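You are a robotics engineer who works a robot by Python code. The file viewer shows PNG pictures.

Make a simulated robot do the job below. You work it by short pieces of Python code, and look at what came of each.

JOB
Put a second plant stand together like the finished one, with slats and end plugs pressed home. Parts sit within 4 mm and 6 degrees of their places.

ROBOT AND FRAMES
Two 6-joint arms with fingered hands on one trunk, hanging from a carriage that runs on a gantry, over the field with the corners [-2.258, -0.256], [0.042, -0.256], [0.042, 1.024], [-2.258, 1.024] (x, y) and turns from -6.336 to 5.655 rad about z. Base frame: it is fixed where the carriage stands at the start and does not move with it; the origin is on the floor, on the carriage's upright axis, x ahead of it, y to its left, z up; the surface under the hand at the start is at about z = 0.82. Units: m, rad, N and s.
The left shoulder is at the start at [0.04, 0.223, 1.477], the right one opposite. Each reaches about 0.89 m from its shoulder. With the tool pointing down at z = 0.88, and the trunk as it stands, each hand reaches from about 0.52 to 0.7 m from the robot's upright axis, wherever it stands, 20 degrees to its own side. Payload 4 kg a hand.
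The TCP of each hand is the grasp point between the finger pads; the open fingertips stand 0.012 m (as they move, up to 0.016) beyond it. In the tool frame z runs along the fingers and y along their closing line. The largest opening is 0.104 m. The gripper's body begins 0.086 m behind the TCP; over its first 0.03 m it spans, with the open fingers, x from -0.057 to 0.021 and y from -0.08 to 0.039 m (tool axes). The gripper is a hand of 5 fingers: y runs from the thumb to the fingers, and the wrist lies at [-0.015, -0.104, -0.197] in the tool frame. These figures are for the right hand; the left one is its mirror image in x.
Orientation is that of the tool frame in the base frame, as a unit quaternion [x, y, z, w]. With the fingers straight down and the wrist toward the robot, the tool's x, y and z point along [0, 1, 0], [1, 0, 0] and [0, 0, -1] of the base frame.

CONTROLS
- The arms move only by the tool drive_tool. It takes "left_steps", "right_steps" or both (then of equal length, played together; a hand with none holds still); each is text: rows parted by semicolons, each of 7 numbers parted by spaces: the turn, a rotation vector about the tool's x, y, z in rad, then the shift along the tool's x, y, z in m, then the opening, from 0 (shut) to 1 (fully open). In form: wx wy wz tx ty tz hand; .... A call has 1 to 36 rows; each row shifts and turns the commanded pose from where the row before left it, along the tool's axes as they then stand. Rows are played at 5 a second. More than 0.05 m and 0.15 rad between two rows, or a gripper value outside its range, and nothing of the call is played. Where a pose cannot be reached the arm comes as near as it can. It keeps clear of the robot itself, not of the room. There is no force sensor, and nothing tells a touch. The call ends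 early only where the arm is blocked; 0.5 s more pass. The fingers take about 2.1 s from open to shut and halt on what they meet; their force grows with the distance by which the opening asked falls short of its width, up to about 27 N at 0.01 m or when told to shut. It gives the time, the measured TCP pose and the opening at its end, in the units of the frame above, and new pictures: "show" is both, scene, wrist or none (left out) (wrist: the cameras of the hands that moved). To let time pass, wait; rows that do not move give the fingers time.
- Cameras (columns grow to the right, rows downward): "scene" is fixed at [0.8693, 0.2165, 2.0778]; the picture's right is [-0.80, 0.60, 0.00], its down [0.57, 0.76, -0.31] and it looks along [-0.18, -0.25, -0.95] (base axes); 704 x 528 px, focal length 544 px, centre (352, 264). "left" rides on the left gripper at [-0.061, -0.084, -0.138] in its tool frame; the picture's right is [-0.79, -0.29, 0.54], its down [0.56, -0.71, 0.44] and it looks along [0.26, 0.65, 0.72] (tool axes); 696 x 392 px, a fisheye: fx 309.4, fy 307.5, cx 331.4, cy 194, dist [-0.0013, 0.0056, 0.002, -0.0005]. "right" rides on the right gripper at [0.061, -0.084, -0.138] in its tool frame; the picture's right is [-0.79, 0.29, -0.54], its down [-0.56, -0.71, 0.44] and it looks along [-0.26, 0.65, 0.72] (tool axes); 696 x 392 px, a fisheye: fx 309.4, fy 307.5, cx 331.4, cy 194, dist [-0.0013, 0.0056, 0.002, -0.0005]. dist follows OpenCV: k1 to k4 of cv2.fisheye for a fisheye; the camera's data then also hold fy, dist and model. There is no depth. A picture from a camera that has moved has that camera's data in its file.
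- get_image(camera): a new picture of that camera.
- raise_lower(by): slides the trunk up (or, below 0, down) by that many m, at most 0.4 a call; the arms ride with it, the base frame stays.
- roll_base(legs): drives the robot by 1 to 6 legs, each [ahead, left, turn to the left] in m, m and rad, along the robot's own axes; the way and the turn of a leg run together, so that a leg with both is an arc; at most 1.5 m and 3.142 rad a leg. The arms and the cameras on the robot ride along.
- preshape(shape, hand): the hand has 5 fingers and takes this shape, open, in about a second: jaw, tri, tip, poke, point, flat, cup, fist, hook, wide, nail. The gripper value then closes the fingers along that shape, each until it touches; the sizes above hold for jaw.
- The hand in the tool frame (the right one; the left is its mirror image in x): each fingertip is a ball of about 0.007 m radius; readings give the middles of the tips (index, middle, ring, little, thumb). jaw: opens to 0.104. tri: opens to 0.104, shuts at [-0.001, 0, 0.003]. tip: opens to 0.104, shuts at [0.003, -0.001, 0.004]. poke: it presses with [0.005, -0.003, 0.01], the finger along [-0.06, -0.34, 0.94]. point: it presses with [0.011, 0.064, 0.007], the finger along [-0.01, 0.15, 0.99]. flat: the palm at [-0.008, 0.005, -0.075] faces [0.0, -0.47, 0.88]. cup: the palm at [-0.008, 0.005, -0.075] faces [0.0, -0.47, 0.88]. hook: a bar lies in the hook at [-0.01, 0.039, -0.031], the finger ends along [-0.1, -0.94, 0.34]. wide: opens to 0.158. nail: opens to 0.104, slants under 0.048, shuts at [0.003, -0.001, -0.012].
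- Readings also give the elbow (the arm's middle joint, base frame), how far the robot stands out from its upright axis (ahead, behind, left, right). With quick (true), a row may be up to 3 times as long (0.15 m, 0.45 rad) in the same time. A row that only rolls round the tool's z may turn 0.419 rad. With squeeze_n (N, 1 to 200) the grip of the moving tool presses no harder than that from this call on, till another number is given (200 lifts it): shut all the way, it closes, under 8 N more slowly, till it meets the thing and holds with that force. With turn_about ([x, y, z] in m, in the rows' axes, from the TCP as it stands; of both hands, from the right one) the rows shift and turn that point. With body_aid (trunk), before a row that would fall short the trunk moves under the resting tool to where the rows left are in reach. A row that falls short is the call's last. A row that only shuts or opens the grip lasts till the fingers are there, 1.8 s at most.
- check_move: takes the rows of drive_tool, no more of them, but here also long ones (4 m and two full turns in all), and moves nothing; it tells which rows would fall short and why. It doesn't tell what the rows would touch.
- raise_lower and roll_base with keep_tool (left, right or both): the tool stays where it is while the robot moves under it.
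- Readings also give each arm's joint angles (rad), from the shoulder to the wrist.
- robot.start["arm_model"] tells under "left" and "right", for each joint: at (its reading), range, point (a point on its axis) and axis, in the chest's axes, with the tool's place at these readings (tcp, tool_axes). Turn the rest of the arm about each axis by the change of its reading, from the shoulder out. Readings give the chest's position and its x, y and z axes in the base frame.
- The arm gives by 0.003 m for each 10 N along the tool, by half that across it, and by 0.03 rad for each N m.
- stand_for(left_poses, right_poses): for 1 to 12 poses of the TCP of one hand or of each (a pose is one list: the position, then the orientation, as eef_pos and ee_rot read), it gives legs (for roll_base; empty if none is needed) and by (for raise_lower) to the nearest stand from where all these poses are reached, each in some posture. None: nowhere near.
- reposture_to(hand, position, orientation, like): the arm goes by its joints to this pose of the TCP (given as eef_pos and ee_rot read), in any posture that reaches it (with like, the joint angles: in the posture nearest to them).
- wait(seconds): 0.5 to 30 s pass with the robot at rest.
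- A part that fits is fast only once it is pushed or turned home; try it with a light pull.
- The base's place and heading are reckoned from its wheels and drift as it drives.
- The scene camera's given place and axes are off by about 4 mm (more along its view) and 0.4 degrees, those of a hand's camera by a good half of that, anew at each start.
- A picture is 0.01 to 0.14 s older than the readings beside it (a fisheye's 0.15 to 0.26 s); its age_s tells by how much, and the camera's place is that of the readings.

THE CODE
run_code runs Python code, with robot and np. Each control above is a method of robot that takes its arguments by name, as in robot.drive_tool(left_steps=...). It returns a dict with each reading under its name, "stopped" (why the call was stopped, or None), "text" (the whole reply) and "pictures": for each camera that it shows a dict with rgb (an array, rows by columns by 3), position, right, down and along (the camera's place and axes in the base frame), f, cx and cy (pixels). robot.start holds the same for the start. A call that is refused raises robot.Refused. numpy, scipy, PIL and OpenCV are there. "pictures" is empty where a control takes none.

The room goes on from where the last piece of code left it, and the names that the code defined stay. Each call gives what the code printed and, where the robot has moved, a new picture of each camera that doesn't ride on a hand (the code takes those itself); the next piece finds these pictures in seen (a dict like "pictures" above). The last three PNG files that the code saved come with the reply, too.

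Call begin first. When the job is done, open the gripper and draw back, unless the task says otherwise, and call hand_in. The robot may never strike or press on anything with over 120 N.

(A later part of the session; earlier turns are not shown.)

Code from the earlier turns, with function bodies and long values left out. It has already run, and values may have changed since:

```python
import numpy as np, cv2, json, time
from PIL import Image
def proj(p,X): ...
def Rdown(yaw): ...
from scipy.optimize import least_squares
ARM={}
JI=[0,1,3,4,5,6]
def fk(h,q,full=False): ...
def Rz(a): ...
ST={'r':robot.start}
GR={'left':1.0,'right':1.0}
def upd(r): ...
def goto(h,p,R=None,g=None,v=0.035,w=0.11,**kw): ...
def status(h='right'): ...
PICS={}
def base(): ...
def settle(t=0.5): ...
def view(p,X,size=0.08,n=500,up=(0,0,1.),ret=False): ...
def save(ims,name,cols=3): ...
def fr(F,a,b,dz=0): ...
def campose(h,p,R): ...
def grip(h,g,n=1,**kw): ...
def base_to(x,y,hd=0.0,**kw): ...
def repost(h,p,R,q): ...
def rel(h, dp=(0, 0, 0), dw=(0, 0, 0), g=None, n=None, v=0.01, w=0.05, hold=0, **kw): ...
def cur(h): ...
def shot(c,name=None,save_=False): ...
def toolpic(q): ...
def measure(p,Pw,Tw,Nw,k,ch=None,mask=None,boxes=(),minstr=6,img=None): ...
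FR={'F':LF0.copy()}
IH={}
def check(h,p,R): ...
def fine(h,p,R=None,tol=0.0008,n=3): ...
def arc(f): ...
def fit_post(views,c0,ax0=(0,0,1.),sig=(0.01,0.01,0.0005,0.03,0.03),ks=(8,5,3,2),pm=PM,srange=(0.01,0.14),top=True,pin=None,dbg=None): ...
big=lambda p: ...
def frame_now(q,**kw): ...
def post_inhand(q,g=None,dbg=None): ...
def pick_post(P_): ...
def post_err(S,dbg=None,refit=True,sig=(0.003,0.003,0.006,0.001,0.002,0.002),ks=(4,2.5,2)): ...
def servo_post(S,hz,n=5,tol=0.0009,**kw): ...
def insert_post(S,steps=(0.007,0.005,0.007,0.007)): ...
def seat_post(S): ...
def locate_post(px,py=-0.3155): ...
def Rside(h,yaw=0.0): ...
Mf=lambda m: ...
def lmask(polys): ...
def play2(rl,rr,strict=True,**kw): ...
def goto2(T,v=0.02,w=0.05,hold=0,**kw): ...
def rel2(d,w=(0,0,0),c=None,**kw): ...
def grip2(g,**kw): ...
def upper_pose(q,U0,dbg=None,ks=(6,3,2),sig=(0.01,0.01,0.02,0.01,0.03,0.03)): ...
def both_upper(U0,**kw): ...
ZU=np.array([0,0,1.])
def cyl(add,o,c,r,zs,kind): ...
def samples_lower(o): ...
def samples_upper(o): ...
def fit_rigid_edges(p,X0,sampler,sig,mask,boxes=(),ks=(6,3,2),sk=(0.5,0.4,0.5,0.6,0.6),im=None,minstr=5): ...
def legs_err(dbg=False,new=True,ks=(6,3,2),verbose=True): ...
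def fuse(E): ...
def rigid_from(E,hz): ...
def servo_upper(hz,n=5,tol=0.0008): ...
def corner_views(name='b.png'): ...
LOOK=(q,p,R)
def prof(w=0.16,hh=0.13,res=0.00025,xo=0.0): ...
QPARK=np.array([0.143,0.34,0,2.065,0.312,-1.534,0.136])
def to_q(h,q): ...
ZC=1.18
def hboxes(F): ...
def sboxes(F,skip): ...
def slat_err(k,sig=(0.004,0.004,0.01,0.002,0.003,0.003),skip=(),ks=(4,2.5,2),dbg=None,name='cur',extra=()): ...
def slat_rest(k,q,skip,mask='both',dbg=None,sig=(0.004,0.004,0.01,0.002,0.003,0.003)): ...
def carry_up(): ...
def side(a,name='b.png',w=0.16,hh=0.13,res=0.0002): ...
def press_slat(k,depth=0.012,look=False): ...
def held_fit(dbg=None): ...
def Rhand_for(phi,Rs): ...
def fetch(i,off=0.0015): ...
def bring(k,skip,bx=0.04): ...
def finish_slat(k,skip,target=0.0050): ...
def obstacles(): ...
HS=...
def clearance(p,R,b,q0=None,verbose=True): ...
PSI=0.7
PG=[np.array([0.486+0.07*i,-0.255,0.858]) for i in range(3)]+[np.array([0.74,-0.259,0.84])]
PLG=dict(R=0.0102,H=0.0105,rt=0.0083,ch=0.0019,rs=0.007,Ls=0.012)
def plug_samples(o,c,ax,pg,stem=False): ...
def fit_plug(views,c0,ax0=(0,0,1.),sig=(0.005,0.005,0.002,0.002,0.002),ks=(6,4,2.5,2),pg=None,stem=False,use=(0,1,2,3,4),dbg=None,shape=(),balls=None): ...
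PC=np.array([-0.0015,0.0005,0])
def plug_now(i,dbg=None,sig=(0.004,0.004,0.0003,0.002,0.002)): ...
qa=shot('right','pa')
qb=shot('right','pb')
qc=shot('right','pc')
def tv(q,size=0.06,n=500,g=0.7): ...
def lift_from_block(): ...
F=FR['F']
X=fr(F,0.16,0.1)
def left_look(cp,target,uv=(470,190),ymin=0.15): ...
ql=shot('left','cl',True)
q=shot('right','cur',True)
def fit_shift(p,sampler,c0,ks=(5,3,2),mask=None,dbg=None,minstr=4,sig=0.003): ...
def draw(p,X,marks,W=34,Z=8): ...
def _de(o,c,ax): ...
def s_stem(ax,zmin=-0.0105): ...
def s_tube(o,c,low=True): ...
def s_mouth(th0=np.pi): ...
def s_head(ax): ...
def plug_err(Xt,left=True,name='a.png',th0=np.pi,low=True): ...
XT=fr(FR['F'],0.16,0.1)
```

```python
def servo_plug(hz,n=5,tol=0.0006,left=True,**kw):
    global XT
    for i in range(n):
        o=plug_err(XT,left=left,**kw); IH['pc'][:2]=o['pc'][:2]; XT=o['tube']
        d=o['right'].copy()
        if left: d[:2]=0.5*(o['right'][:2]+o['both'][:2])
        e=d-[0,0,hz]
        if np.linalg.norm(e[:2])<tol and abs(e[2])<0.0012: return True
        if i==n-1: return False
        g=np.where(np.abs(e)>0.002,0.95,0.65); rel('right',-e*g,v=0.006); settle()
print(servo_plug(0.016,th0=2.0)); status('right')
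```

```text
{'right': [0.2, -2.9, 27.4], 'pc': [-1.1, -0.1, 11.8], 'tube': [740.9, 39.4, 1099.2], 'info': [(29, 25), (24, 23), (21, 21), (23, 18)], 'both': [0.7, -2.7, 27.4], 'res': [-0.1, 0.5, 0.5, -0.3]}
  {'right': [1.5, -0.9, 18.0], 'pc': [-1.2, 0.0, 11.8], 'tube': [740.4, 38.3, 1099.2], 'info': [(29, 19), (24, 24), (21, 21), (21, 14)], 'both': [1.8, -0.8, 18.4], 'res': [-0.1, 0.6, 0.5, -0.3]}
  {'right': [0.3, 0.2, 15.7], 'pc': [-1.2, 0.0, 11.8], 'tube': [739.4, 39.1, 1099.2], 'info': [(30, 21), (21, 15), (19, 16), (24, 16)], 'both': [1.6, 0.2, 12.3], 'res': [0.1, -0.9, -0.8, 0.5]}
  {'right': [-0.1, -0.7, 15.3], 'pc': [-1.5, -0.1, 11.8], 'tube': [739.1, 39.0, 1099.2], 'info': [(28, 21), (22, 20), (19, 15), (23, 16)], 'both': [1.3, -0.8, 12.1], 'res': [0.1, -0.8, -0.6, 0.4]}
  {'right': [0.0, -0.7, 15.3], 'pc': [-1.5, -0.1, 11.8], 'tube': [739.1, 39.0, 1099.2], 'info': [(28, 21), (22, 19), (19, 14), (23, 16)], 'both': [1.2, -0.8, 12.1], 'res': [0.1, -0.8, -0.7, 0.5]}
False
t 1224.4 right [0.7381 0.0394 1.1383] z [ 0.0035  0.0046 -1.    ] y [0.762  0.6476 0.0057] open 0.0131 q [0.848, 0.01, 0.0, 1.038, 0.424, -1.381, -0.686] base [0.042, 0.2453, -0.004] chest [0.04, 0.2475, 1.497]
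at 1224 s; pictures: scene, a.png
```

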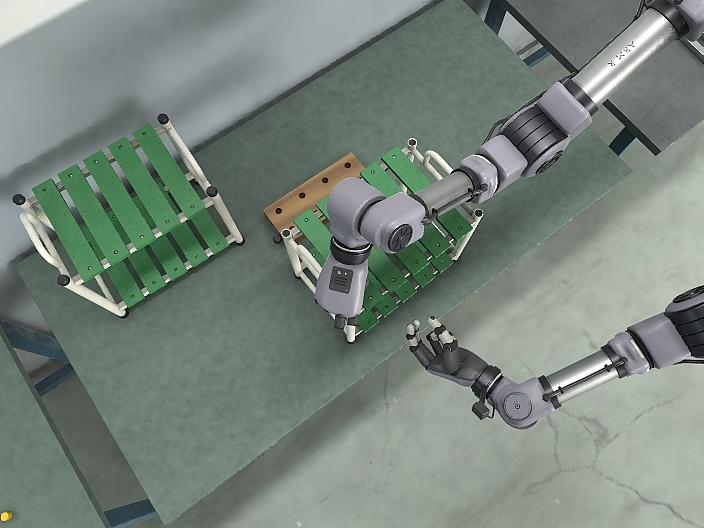

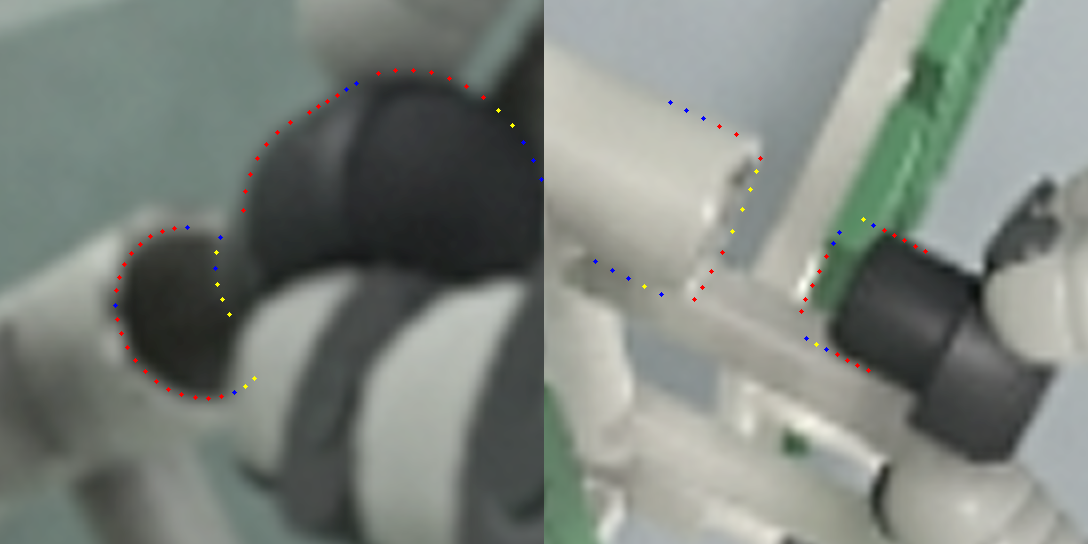

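```python
def left_lat(Xt,pw,name=None,size=0.06,n=480):
    # sideways offset of the stem against the tube, from a rectified side view
    ql=shot('left','cl'); im,P=view(ql,Xt+[0,0,0.006],size,n,ret=True)
    mk=[]; ax=ZU
    def st(o,c):
        d,e=_de(o,c,ax); A=[(c+ax*z+s*0.007*e,ax,s*e) for s in (-1,1) for z in np.linspace(-0.008,-0.003,7)]
        return [np.array(v) for v in zip(*A)]
    def tb(o,c):
        d,e=_de(o,c,ax); A=[(c+ax*z+s*0.0095*e,ax,-s*e) for s in (-1,1) for z in list(np.linspace(-0.011,-0.004,5))+list(np.linspace(-0.054,-0.036,9))]
        return [np.array(v) for v in zip(*A)]
    cl,El,i3=fit_shift(ql,st,pw,dbg=mk); tl,Et,i4=fit_shift(ql,tb,Xt,dbg=mk)
    lat=El[0]@(cl-tl); print('  left lateral %.2f mm along'%(lat*1000),np.round(El[0],2),i3,i4)
    return lat,El[0],im
def plug_w(): 
    p,R=cur('right'); return p+R@IH['pc']
lat,e1,im0=left_lat(XT,plug_w())
rel('right',(-0.0002,0.0006,-0.012),v=0.003); settle()
o=plug_err(XT,left=False,th0=1.2,name=None)
lat,e1,im1=left_lat(XT,plug_w()); print((plug_w()-XT)*1000)
save([im0,im1,cv2.resize(tv(PICS['cur']),(480,480))],'a.png',3)
```

```text
left lateral -0.35 mm along [-0.96 -0.27  0.  ] (14, 14) (17, 11)
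  {'right': [-2.2, 1.2, 4.5], 'pc': [-1.1, -0.3, 11.8], 'tube': [738.7, 39.1, 1099.2], 'info': [(29, 21), (14, 14)]}
  left lateral 2.12 mm along [-0.97 -0.26  0.  ] (14, 14) (18, 10)
[-2.1771  1.0861 16.5416]
at 1226 s; pictures: scene, a.png
```

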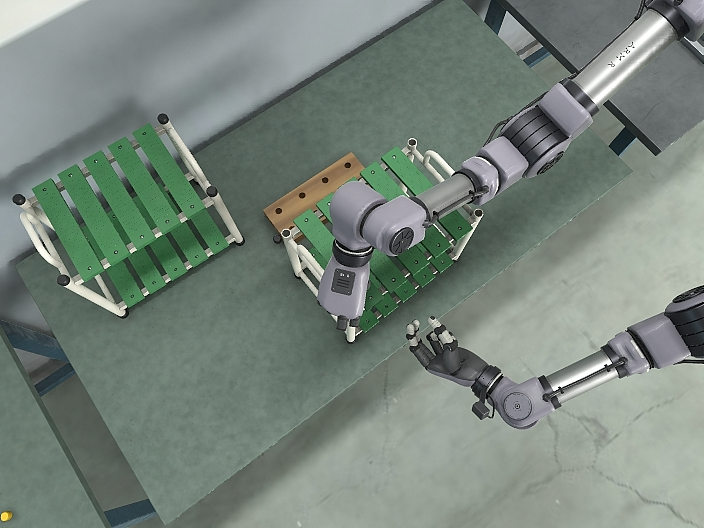

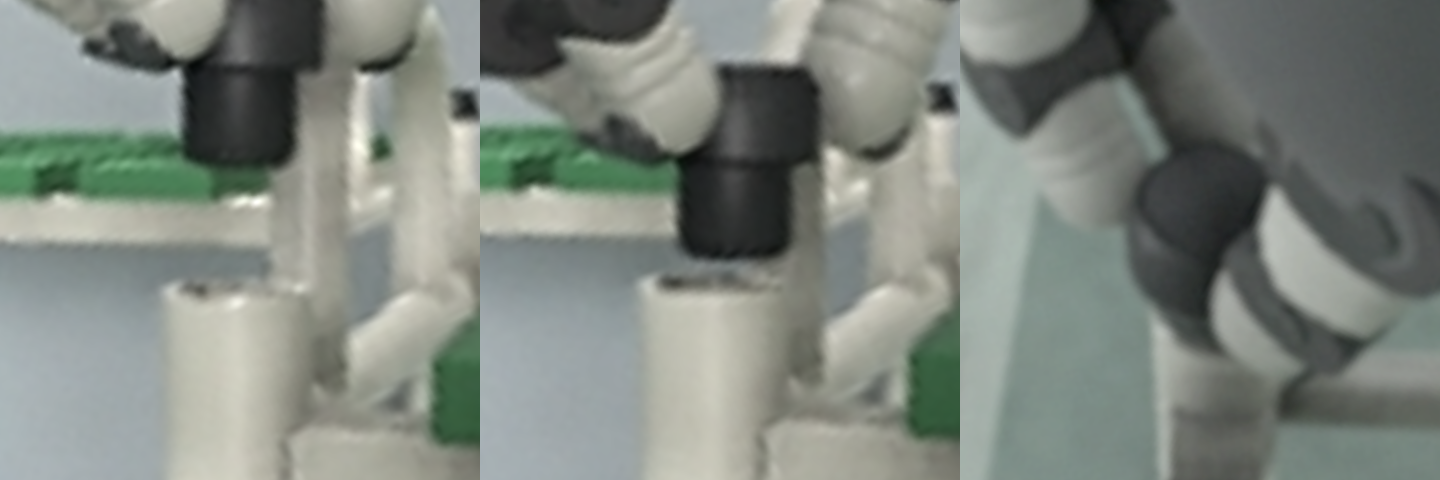

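```python
ok=servo_plug(0.0038,n=8,tol=0.0005,left=False,th0=1.2); print(ok)
lat,e1,im1=left_lat(XT,plug_w()); Image.fromarray(im1).save('b.png')
```

```text
{'right': [-2.2, 1.2, 4.5], 'pc': [-1.1, -0.3, 11.8], 'tube': [738.8, 39.2, 1099.2], 'info': [(29, 21), (14, 14)]}
  {'right': [0.0, -0.5, 3.4], 'pc': [-1.2, -0.2, 11.8], 'tube': [739.8, 39.5, 1099.2], 'info': [(25, 19), (18, 16)]}
  {'right': [-0.0, -0.5, 3.4], 'pc': [-1.2, -0.1, 11.8], 'tube': [739.9, 39.5, 1099.2], 'info': [(26, 19), (17, 16)]}
  {'right': [0.3, -0.7, 3.9], 'pc': [-1.2, -0.1, 11.8], 'tube': [739.0, 39.6, 1099.2], 'info': [(25, 19), (19, 17)]}
  {'right': [-0.4, 0.5, 3.2], 'pc': [-1.4, -0.2, 11.8], 'tube': [740.0, 39.4, 1099.2], 'info': [(25, 20), (17, 16)]}
  {'right': [-0.0, 0.7, 3.7], 'pc': [-1.4, -0.2, 11.8], 'tube': [739.1, 39.2, 1099.2], 'info': [(25, 20), (19, 15)]}
  {'right': [0.8, 0.3, 4.0], 'pc': [-1.2, 0.1, 11.8], 'tube': [739.7, 38.9, 1099.2], 'info': [(25, 19), (19, 15)]}
  {'right': [-0.0, -0.6, 3.7], 'pc': [-1.2, 0.1, 11.8], 'tube': [739.3, 39.6, 1099.2], 'info': [(25, 18), (19, 17)]}
False
  left lateral 0.10 mm along [-0.96 -0.26  0.  ] (14, 14) (17, 10)
at 1233 s; pictures: scene, a.png, b.png
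```

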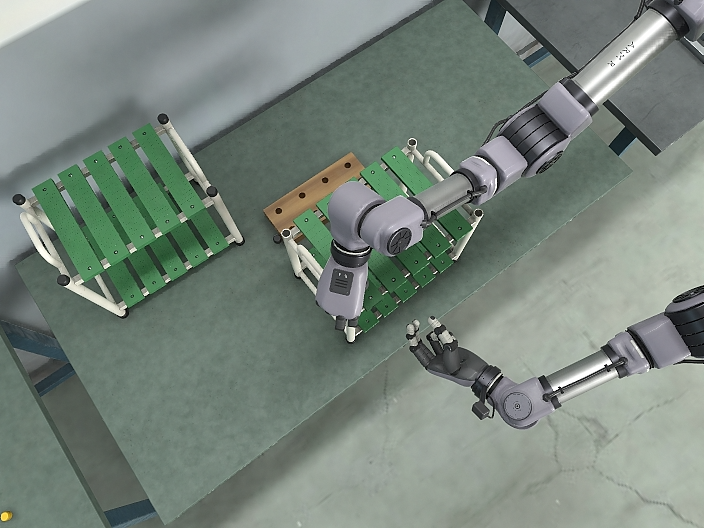

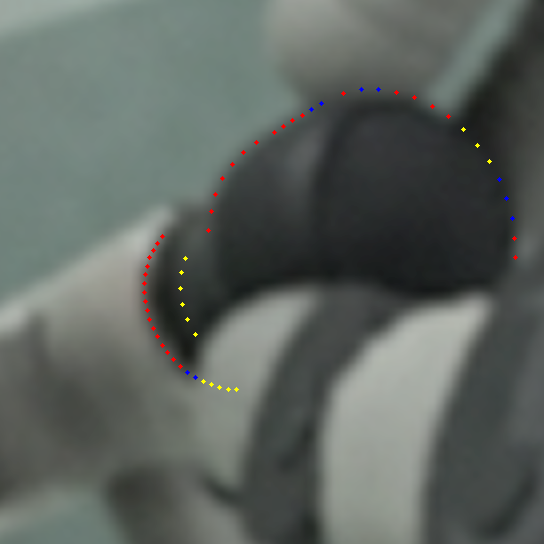

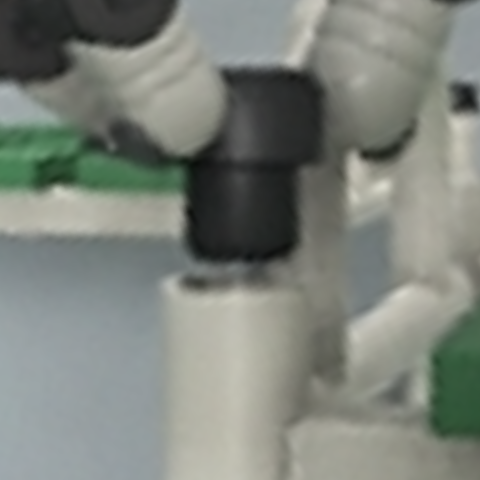

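```python
def lview(Xt,size=0.06,n=360): return view(shot('left','cl'),Xt+[0,0,0.006],size,n)
T=[]; zc=cur('right')[0][2]; d0=np.array([0,0.0003,0])
for j in range(3):
    rel('right',d0+[0,0,-0.002]); zc-=0.002; settle(); p=cur('right')[0]
    o=plug_err(XT,left=False,th0=1.0,name=None); T.append(lview(XT)); print(' lag',round((p[2]-zc)*1000,1),'fk',np.round((plug_w()-XT)*1000,1),ST['r']['right_opening'])
    e=(plug_w()-XT); d0=np.r_[-e[:2]*0.5,0] if np.linalg.norm(e[:2])>0.0005 else np.zeros(3)
    if p[2]-zc>0.0018: break
save(T,'b.png',3)
```

```text
{'right': [-0.1, 0.1, 1.3], 'pc': [-1.2, 0.1, 11.8], 'tube': [738.2, 39.1, 1099.2], 'info': [(26, 17), (17, 14)]}
 lag -0.4 fk [-1.2 -0.5 13.3] 0.013
  {'right': [0.9, -0.3, 0.9], 'pc': [-1.1, 0.0, 11.8], 'tube': [738.3, 39.0, 1099.2], 'info': [(26, 19), (18, 12)]}
 lag 1.1 fk [-0.1 -0.9 12.9] 0.013
  {'right': [0.7, 0.2, -2.2], 'pc': [-1.3, -0.1, 11.8], 'tube': [738.9, 40.7, 1099.2], 'info': [(29, 22), (15, 15)]}
 lag 0.0 fk [0.4 1.5 9.8] 0.0131
at 1237 s; pictures: scene, b.png
```

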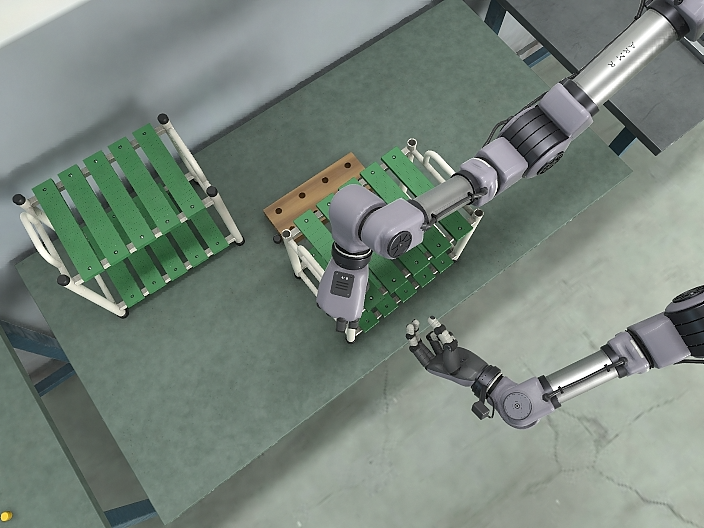

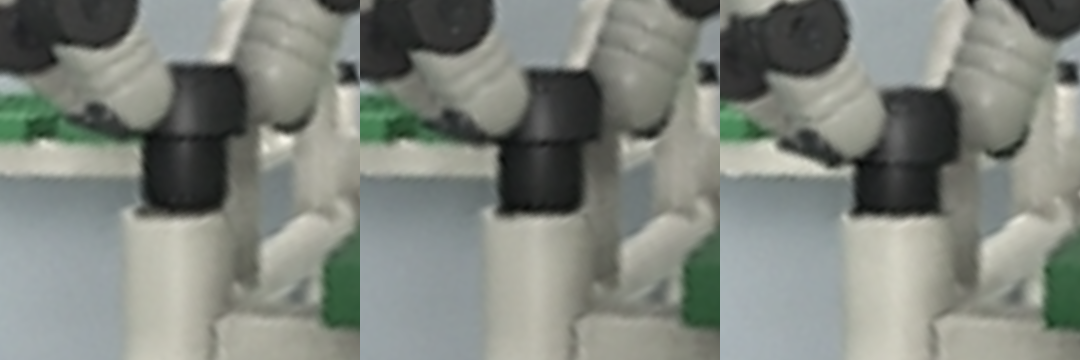

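```python
T=[]; zc=cur('right')[0][2]
for d in (0.003,0.003,0.002):
    rel('right',(0,0,-d)); zc-=d; settle(); p=cur('right')[0]; T.append(lview(XT)); print(' lag',round((p[2]-zc)*1000,1),'fk',np.round((plug_w()-XT)*1000,1),ST['r']['right_opening'])
    if p[2]-zc>0.0025: break
save(T,'b.png',3)
```

```text
lag 0.6 fk [0.2 0.4 7.3] 0.0131
 lag -1.0 fk [-0.6  0.7  2.8] 0.0131
 lag -0.6 fk [-0.3  0.6  1.2] 0.0131
at 1240 s; pictures: scene, b.png
```

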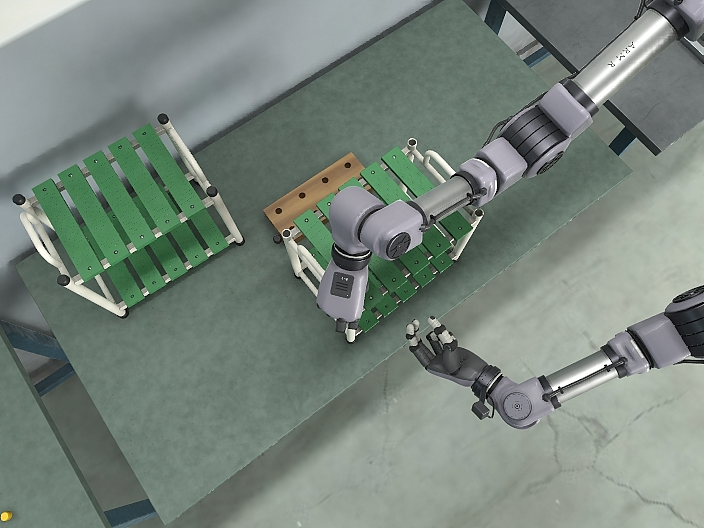

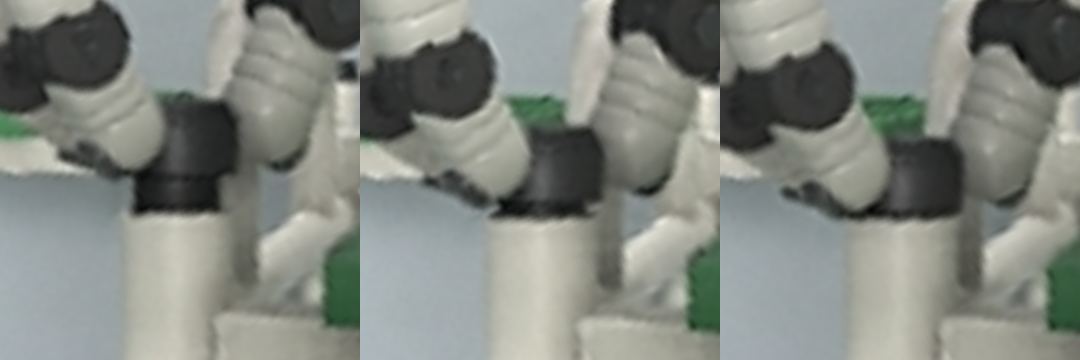

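```python
grip('right',0.30); rel('right',(0,0,0.02),v=0.007); rel('right',(0,0,0.05),v=0.02); settle()
T=[lview(XT)]
upd(robot.preshape(shape='poke',hand='right')); GR['right']=1.0; settle(); print(ST['r']['right_opening'],ST['r']['right_fingertips'])
ql=shot('left','cl'); p_,R_=cur('right')
T.append(view(ql,p_+R_@[0,0,-0.04],0.16,360)); T.append(cv2.resize(tv(shot('right'),0.12),(360,360)))
save(T,'b.png',3)
```

```text
0.0003 [[0.0046, -0.0013, 0.0026], [-0.0106, -0.0047, -0.0474], [-0.0252, -0.0071, -0.056], [-0.0429, -0.0103, -0.0618], [0.0065, -0.0034, -0.0418]]
at 1246 s; pictures: scene, b.png
```

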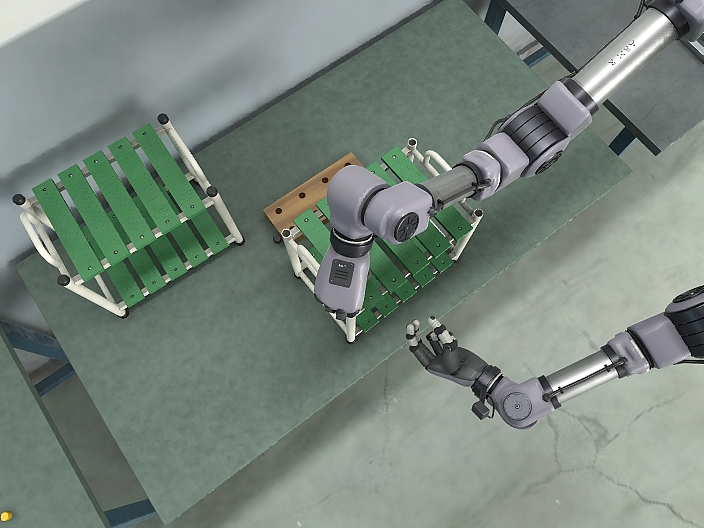

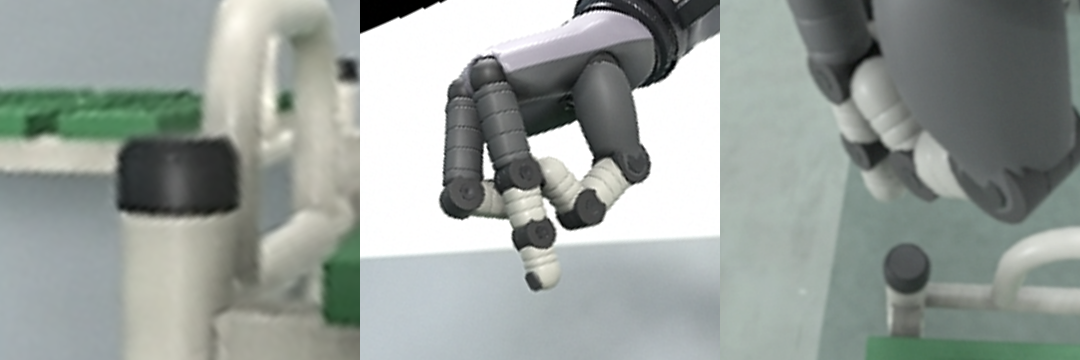

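```python
def poke_plug(Xt,psi,steps=(0.005,0.004,0.004),look=True):
    R=Rdown(psi); ft=np.array(ST['r']['right_fingertips'])[0]; top=Xt+[0,0,0.0128]
    p=top+[0,0,0.007]-R@ft-R[:,1]*0.001
    goto('right',p+[0,0,0.02],R,v=0.015); settle(); fine('right',p+[0,0,0.006],R,tol=0.001); T=[]
    if look: T.append(lview(Xt+[0,0,0.012],0.08))
    zc=p[2]; first=True
    for d in steps:
        if first: rel('right',p-[0,0,d]-cur('right')[0],n=4,hold=1); first=False
        else: rel('right',(0,0,-d),n=2,hold=1)
        zc-=d; pp,RR=cur('right'); ft2=np.array(ST['r']['right_fingertips'])[0]
        print('  lag %.1f mm'%((pp[2]-zc)*1000),'tip',np.round((pp+RR@ft2-top)*1000,1),np.round(ft2*1000,1))
        if look: T.append(lview(Xt+[0,0,0.012],0.08))
    rel('right',(0,0,sum(steps)+0.01),n=4); rel('right',(0,0,0.04),v=0.02); settle()
    if look: T.append(lview(Xt+[0,0,0.012],0.08)); save(T,'b.png',5)
poke_plug(XT,PSI)
```

```text
lag 4.8 mm tip [-1.3 -0.4  6.8] [ 5.  -2.   2.6]
  lag 8.7 mm tip [ 0.5 -2.   7.3] [ 5.  -2.2  2. ]
  lag 12.7 mm tip [ 0.3 -2.6  8.1] [ 5.2 -4.5  1.2]
at 1257 s; pictures: scene, b.png
```

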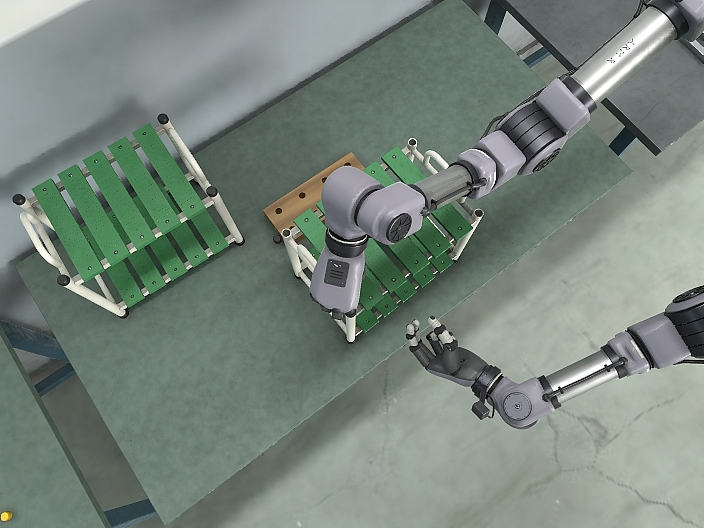

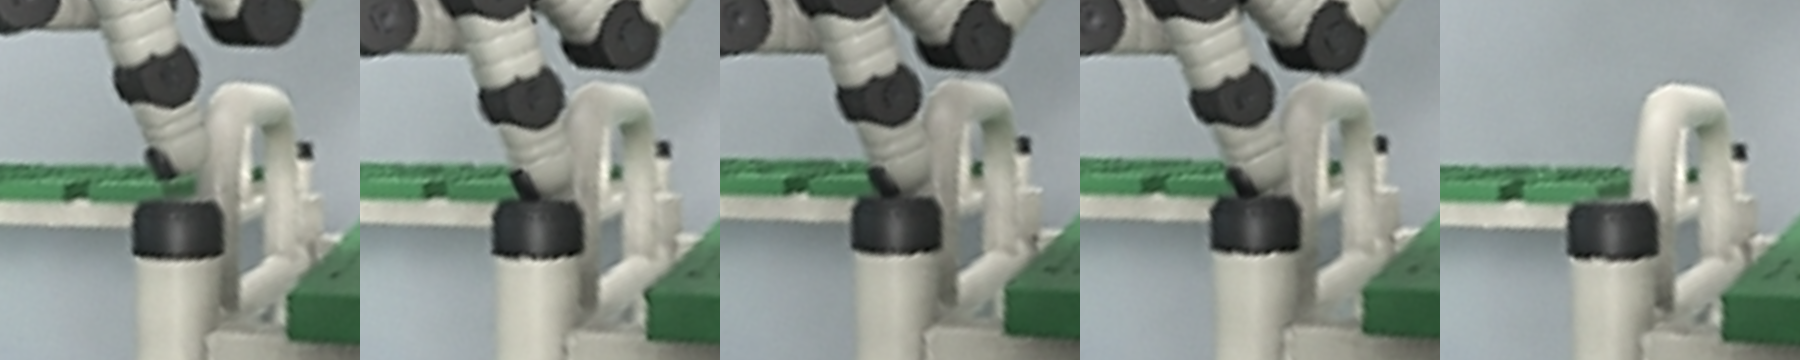

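```python
def pull_test(Xt,psi,look=True):
    R=Rdown(psi); p=Xt+[0,0,0.0128]-R@PC
    goto('right',p+[0,0,0.065],R,v=0.015)
    upd(robot.preshape(shape='tri',hand='right')); GR['right']=1.0; grip('right',0.30)
    fine('right',p+[0,0,0.03],R,tol=0.001); rel('right',(0,0,-0.028),v=0.007); settle(); fine('right',p+[0,0,0.0005],R,tol=0.001,n=2)
    grip('right',0.0,squeeze_n=3,n=2); settle(1.0); T=[lview(Xt)] if look else []; print(ST['r']['right_opening'],cur('right')[0]-p)
    for d in (0.003,0.003):
        rel('right',(0,0,d),v=0.001); settle(); print(ST['r']['right_opening'],cur('right')[0]-p)
        if look: T.append(lview(Xt))
    grip('right',0.30,squeeze_n=10); rel('right',(0,0,0.02),v=0.007); rel('right',(0,0,0.045),v=0.02); settle()
    if look: T.append(lview(Xt)); save(T,'b.png',4)
pull_test(XT,PSI)
```

```text
0.0153 [0.0001 0.0006 0.0003]
0.0136 [-0.0003  0.0003  0.0028]
0.0117 [0.0003 0.0005 0.006 ]
at 1276 s; pictures: scene, b.png
```

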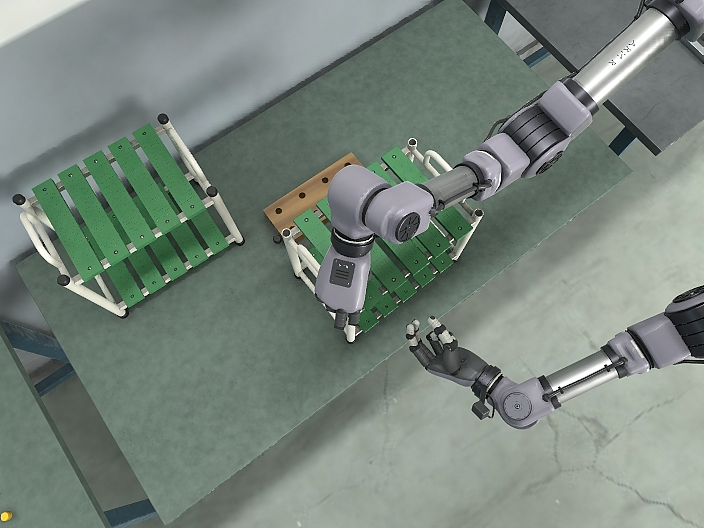

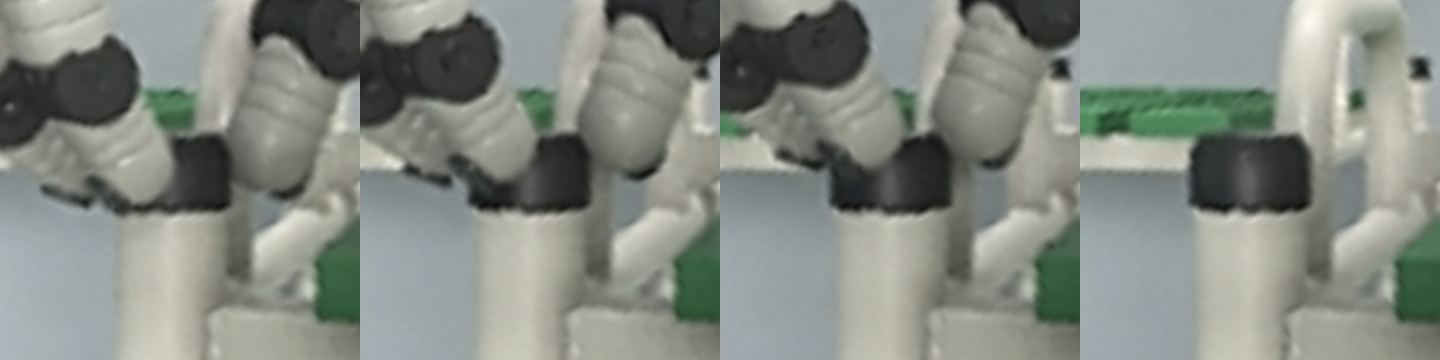

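```python
def go_block(x,bx):
    carry_up(); b=base(); goto('right',(b[0]+x-bx,b[1]-0.28,ZC),Rdown(PSI),g=0.33)
    base_to(bx,-0.02); settle(); p=cur('right')[0]; goto('right',(x,-0.30,ZC),Rdown(PSI))
    upd(robot.raise_lower(by=1.38-base()[3])); settle()
    goto('right',(x,-0.29,0.93),Rdown(PSI),v=0.025); settle()
def pick_plug(i):
    R=Rdown(PSI); T=[]
    c,info=plug_now(i,T,sig=(0.006,0.006,0.0003,0.002,0.002)); print(c,info); PG[i][:2]=c[:2]
    p=np.r_[PG[i][:2],0]-R@PC
    goto('right',p+[0,0,0.888],R,g=0.33,v=0.02); settle()
    c,info=plug_now(i,T); print(c,info); PG[i][:2]=c[:2]
    p=np.r_[c[:2],0]-R@PC; fine('right',p+[0,0,0.882],R)
    rel('right',(0,0,0.8675-cur('right')[0][2]),v=0.005); settle(); fine('right',p+[0,0,0.8662],R,tol=0.0008)
    c,info=plug_now(i,T); print(c,info,cur('right')[0]-p); z0=cur('right')[0][2]
    grip('right',0.0,squeeze_n=10); settle(); print(ST['r']['right_opening'],np.array(ST['r']['right_fingertips'])[[0,1,4]].ravel())
    IH['pc']=np.array([-0.0013,-0.0002,0.0118+(cur('right')[0][2]-0.8659)]); print('pc',IH['pc'])
    rel('right',(0,0,0.022),v=0.004); rel('right',(0,0,0.03),v=0.01); settle(); q=shot('right','pc')
    T.append(tv(q,n=480)); save(T,'a.png',4); print(ST['r']['right_opening'])
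    return ST['r']['right_opening']>0.009
to_q('left',QPARK)
go_block(0.557,0.02); status('right'); print(pick_plug(1))
```

```text
t 1289.6 right [ 0.5597 -0.2897  0.9294] z [ 0.0072  0.0014 -1.    ] y [0.765  0.6439 0.0064] open 0.0346 q [0.272, 0.209, 0.0, 1.67, 0.609, -1.414, -0.635] base [0.0187, -0.0179, 0.003] chest [0.0197, -0.0168, 1.3807]
[ 0.5576 -0.2561  0.8545] [[(21, 0.1), (17, 0.06), (8, -0.07), (15, -0.09), None]]
[ 0.5585 -0.2573  0.8544] [[(21, -0.06), (12, 0.03), (5, -0.12), (15, 0.05), None]]
[ 0.558  -0.2566  0.8543] [[(17, -0.19), (17, 0.03), (8, 0.74), (10, 0.77), None]] [ 0.0006 -0.0013  0.8664]
0.0144 [ 0.0068  0.0143  0.0034 -0.0098  0.0112  0.0045 -0.0006 -0.0161  0.0032]
pc [-0.0013 -0.0002  0.0122]
0.0134
True
at 1303 s; pictures: scene, a.png
```

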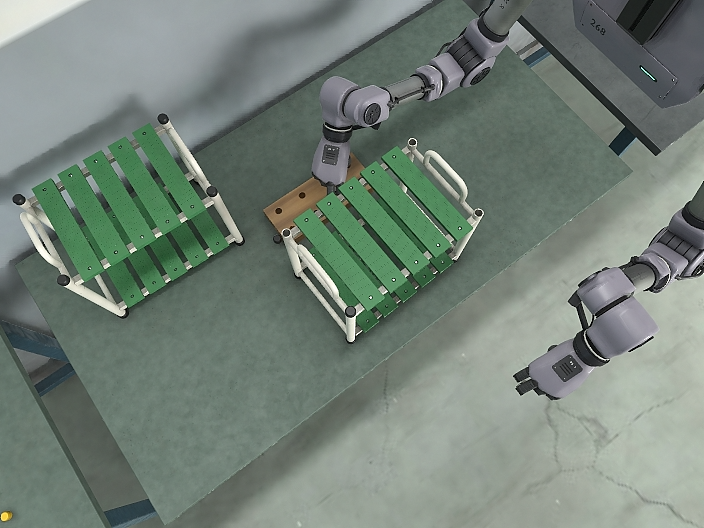

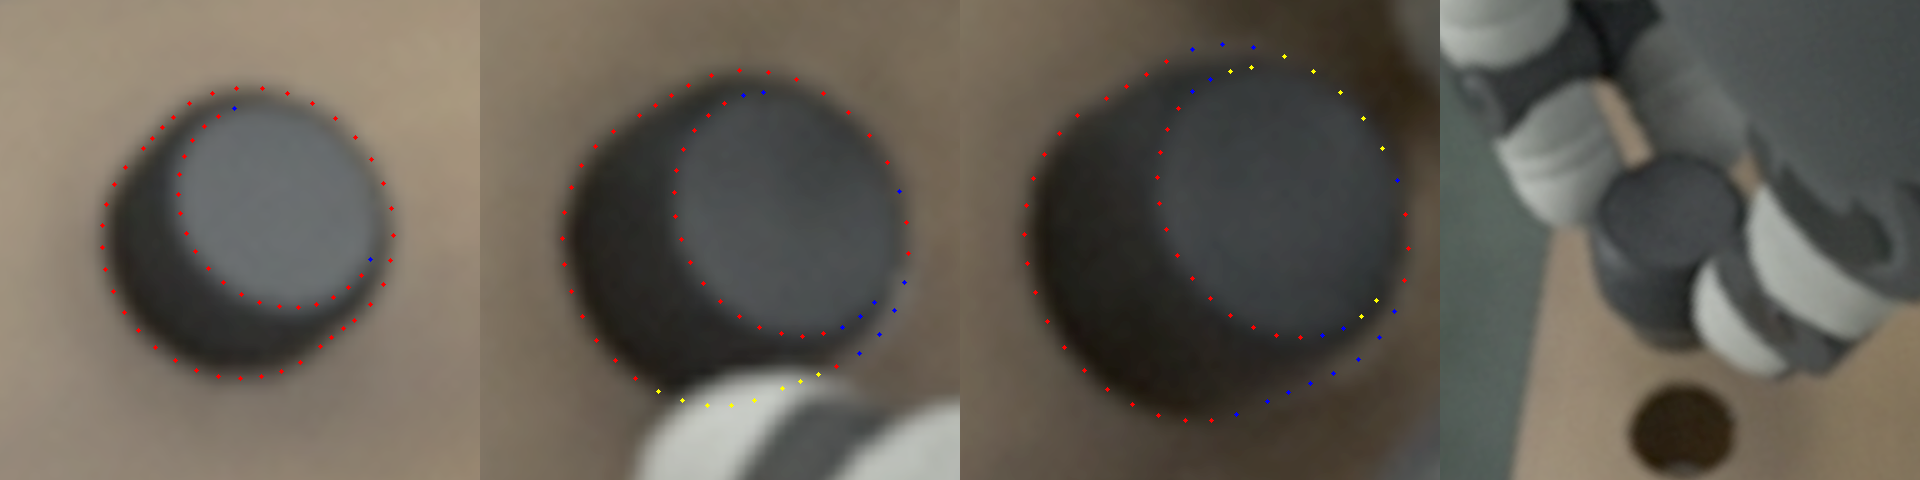

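```python
lift_from_block(); base_to(0.04,0.07); settle(); status('right')
F=FR['F']; XT=fr(F,0.16,-0.1)
clearance(XT+[0,0,0.012],Rdown(PSI),base())
goto('right',(XT[0],XT[1],ZC),Rdown(PSI)); goto('right',(XT[0],XT[1],1.15),Rdown(PSI),v=0.015); settle()
HL=[(np.array(v)*[-1,1,1],r) for n,v,r in HS]+[(np.array([0,0.025,0.004]),0.012),(np.array([0,-0.025,0.004]),0.012)]
def left_clear(q,b):
    Rb=Rz(b[2]); cb=np.array([b[0],b[1],b[3]]); p,R,pts,_=fk('left',q,True); p=Rb@p+cb; R=Rb@R; pts=pts@Rb.T+cb
    S_=[(p+R@v,r) for v,r in HL]+[(pts[4],0.07)]+[(pts[2]+(pts[4]-pts[2])*t,0.055) for t in (0,0.3,0.6)]
    d=min(np.linalg.norm(np.maximum(np.abs((c-C)@Rq)-hh,0))-r for c,r in S_ for C,Rq,hh in OBST[:4])
    pr,Rr=cur('right'); d2=min(np.linalg.norm(c-(pr+Rr@np.array(v)))-r-r2 for c,r in S_ for n,v,r2 in HS)
    return d,d2,p,R
OBST=obstacles()
def left_plan(cp,target,uv=(470,190),clear=0.05):
    b=base(); cp=np.array(cp); m=ARM['left']; out=[]
    def f(v):
        q=np.zeros(7); q[JI]=v; d,d2,p,R=left_clear(q,b); cam=campose('left',p,R)
        return np.r_[(cam['position']-cp)/0.02,(proj(cam,np.array(target))-uv)/50,max(0,clear-d)/0.004,max(0,0.08-d2)/0.004,(v-LOOK[0][JI])*0.3]
    lo,hi=m['rng'][JI,0]+0.2,m['rng'][JI,1]-0.2; lo[2]=0.45
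    for s6 in (0.3,1.2,-0.9):
        v0=LOOK[0][JI].copy(); v0[5]=s6
        s=least_squares(f,np.clip(v0,lo+1e-3,hi-1e-3),bounds=(lo,hi),max_nfev=40); q=np.zeros(7); q[JI]=s.x
        q0=np.array(ST['r']['left_joint angles']); pm=min(left_clear(q0+(q-q0)*t,b)[0] for t in np.linspace(0,1,13))
        d,d2,p,R=left_clear(q,b); cam=campose('left',p,R)
        print('cost %.2f'%s.cost,np.round(q,2),'tcp',np.round(p,3),'cam',np.round(cam['position'],3),np.round(proj(cam,np.array(target))),'clear %.3f %.3f path %.3f'%(d,d2,pm)); out.append((s.cost,q,p,R,pm))
    return out
LP=left_plan((0.62,0.10,1.17),XT+[0,0,0.01])
o=plug_err(XT,left=False)
```

```text
t 1309.2 right [ 0.575  -0.1915  1.1777] z [-0.0042  0.002  -1.    ] y [ 0.7596  0.6504 -0.0018] open 0.0134 q [0.401, 0.244, 0.0, 1.925, 0.658, -1.747, -0.429] base [0.0392, 0.0727, 0.001] chest [0.0402, 0.0725, 1.499]
  err 0.0000 marg 0.46 sv 0.068 q [ 0.88  0.06  0.    0.89  0.47 -1.29 -0.76] elbow [ 0.36 -0.17  1.3 ] [('idx', 10, 3), ('mid', 31, 3), ('palm2', 39, 3)]
cost 2.38 [ 0.66 -0.18  0.    1.09  1.25 -0.74 -1.37] tcp [0.773 0.045 1.181] cam [0.617 0.119 1.191] [545. 180.] clear 0.049 0.142 path 0.048
cost 6.58 [ 0.63 -0.16  0.    1.    0.77 -0.69 -0.53] tcp [0.761 0.105 1.083] cam [0.623 0.149 1.178] [571. 111.] clear 0.048 0.225 path 0.048
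cost 102.59 [ 0.69 -0.17  0.    0.83  1.37 -0.88 -0.69] tcp [ 0.708 -0.     1.118] cam [0.601 0.116 1.189] [425. 227.] clear -0.007 0.118 path -0.012
  {'right': [-1.9, 1.8, 24.7], 'pc': [1.6, -0.2, 12.2], 'tube': [746.2, -161.4, 1099.2], 'info': [(33, 23), (20, 20)]}
at 1313 s; pictures: scene, a.png
```

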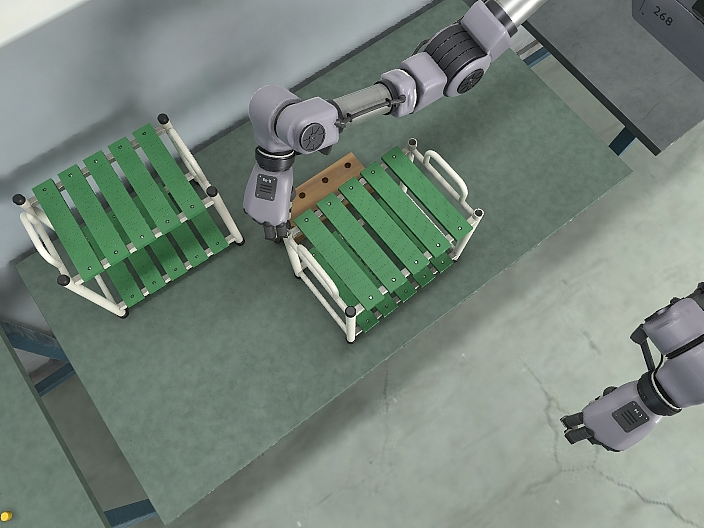

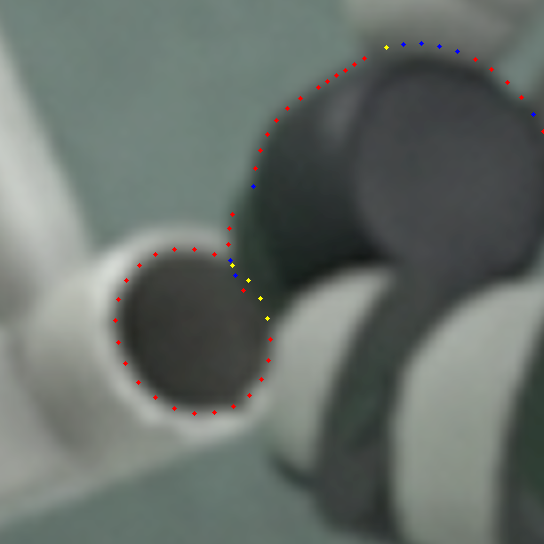

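```python
_,q,p,R=LP[0][:4]; repost('left',p,R,q); settle(); status('left')
IH['pc'][:2]=o['pc'][:2]; XT=o['tube']
lat,e1,im0=left_lat(XT,plug_w(),size=0.09); print('right says',o['right']@e1*1000)
ql=PICS['cl']; save([im0,view(ql,plug_w(),0.05,480)],'b.png',2)
```

```text
t 1315.6 left [0.7732 0.0461 1.1791] z [ 0.5765 -0.5655 -0.5897] y [ 0.3825 -0.451   0.8064] open 0.0357 q [0.656, -0.176, 0.0, 1.082, 1.258, -0.738, -1.372] base [0.0393, 0.0728, 0.001] chest [0.0403, 0.0726, 1.499]
  left lateral 2.25 mm along [-0.91 -0.41  0.  ] (14, 12) (10, 7)
right says 0.9768525972509007
at 1316 s; pictures: scene, b.png
```

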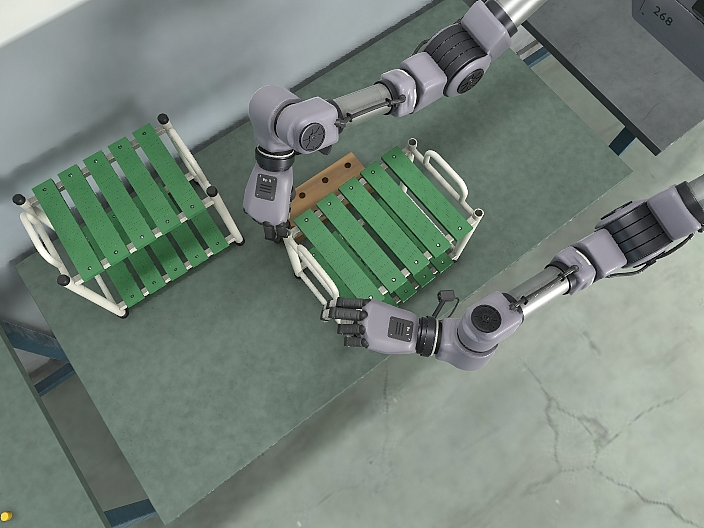

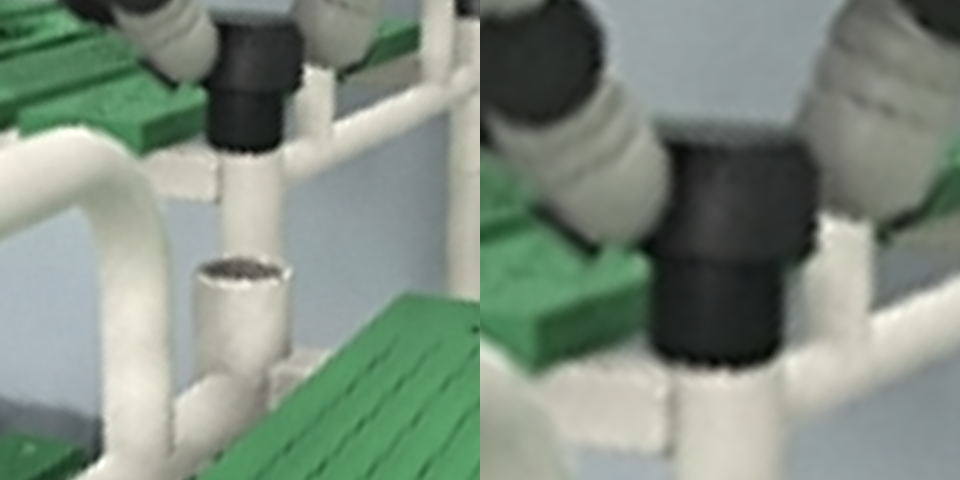

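```python
servo_plug(0.016,n=3,tol=0.001,left=False,th0=2.0)
ok=servo_plug(0.0038,n=8,tol=0.0006,left=False,th0=1.2); print(ok)
Image.fromarray(lview(XT,0.05,600)).save('b.png')
```

```text
{'right': [-1.9, 1.0, 24.7], 'pc': [1.0, -0.6, 12.2], 'tube': [746.3, -162.0, 1099.2], 'info': [(34, 22), (24, 24)]}
  {'right': [0.2, -0.6, 17.8], 'pc': [1.1, -0.4, 12.2], 'tube': [746.4, -161.6, 1099.2], 'info': [(34, 25), (24, 24)]}
  {'right': [-0.2, -0.4, 15.9], 'pc': [1.7, -0.5, 12.2], 'tube': [746.1, -161.7, 1099.2], 'info': [(34, 24), (24, 24)]}
  {'right': [-0.2, -0.4, 15.9], 'pc': [1.7, -0.6, 12.2], 'tube': [746.1, -161.7, 1099.2], 'info': [(34, 24), (24, 24)]}
  {'right': [0.1, -1.1, 5.6], 'pc': [1.2, -0.7, 12.2], 'tube': [746.9, -161.5, 1099.2], 'info': [(28, 23), (24, 24)]}
  {'right': [-0.4, -0.6, 4.1], 'pc': [1.4, -0.6, 12.2], 'tube': [746.4, -160.9, 1099.2], 'info': [(28, 21), (23, 20)]}
  {'right': [-0.5, -0.6, 4.1], 'pc': [1.4, -0.6, 12.2], 'tube': [746.4, -160.8, 1099.2], 'info': [(28, 21), (23, 21)]}
  {'right': [0.0, 0.6, 4.3], 'pc': [1.5, -0.6, 12.2], 'tube': [746.3, -161.2, 1099.2], 'info': [(28, 20), (24, 23)]}
True
at 1322 s; pictures: scene, a.png, b.png
```

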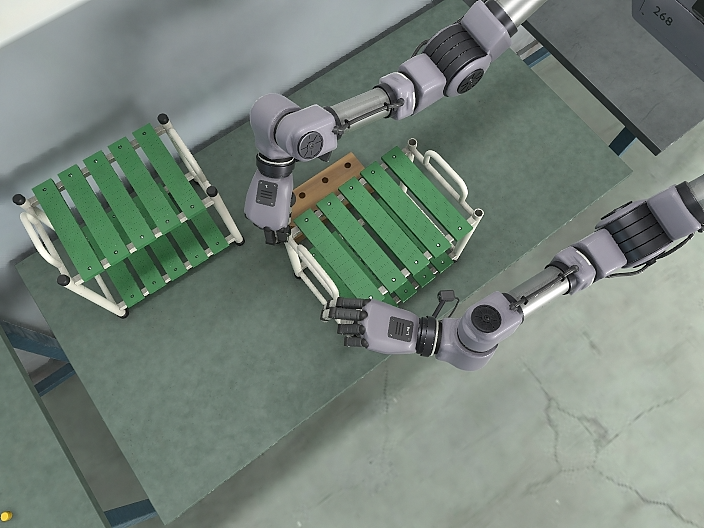

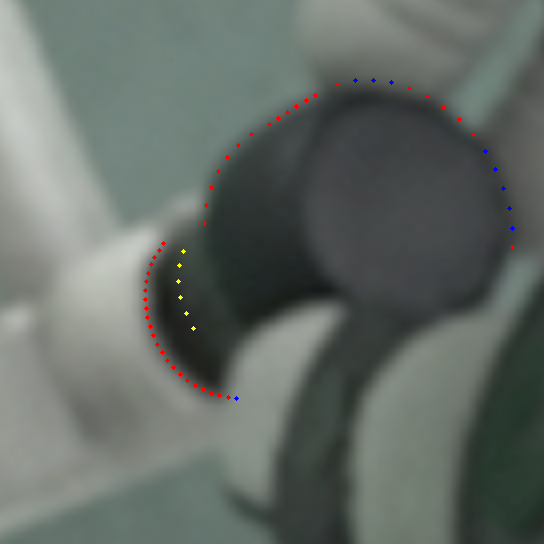

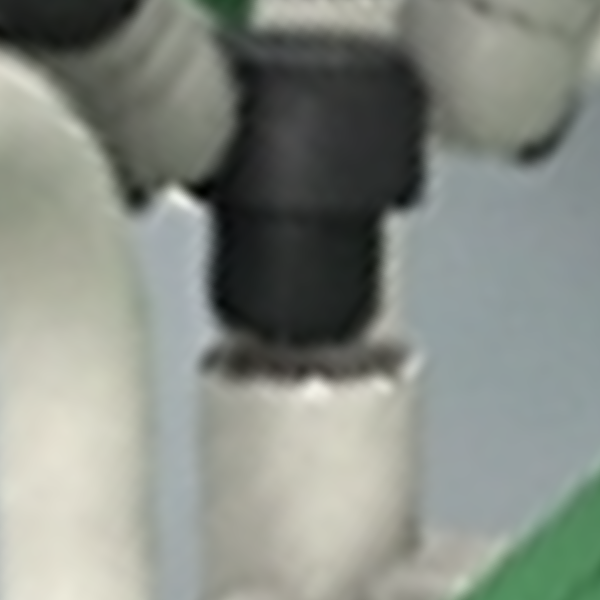

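```python
def push_in(d0,bias=np.zeros(2),n=4):
    T=[]; zc=cur('right')[0][2]; d0=np.r_[d0,0]
    for j in range(n):
        rel('right',d0+[0,0,-0.002]); zc-=0.002; settle(); p=cur('right')[0]
        o=plug_err(XT,left=False,th0=1.0,name=None); T.append(lview(XT,0.05,400)); print(' lag',round((p[2]-zc)*1000,1),'fk',np.round((plug_w()-XT)*1000,1),ST['r']['right_opening'])
        e=o['right'][:2]+bias if o['right'][2]>-0.001 else np.zeros(2)
        d0=np.r_[-e*0.6,0] if np.linalg.norm(e)>0.0005 else np.zeros(3)
        if p[2]-zc>0.0018 or o['right'][2]<-0.0018: break
    save(T,'b.png',4); return o['right'][2]<-0.0018 and p[2]-zc<=0.0018
print(push_in(np.array([-0.0006,-0.0006]),bias=np.array([0.0006,0.0])))
```

```text
{'right': [-0.5, -0.2, 1.8], 'pc': [1.5, -0.6, 12.2], 'tube': [746.7, -161.4, 1099.2], 'info': [(28, 20), (23, 21)]}
 lag -0.5 fk [-0.1 -0.4 13.8] 0.0114
  {'right': [-0.6, -1.1, -0.3], 'pc': [1.5, -0.7, 12.2], 'tube': [746.0, -161.7, 1099.2], 'info': [(32, 24), (22, 21)]}
 lag -0.6 fk [-0.8 -1.5 11.7] 0.0114
  {'right': [-0.1, -0.8, -2.1], 'pc': [1.4, -0.7, 12.2], 'tube': [746.2, -160.9, 1099.2], 'info': [(33, 24), (21, 19)]}
 lag -0.3 fk [-0.2 -0.3  9.9] 0.0114
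True
at 1325 s; pictures: scene, b.png
```

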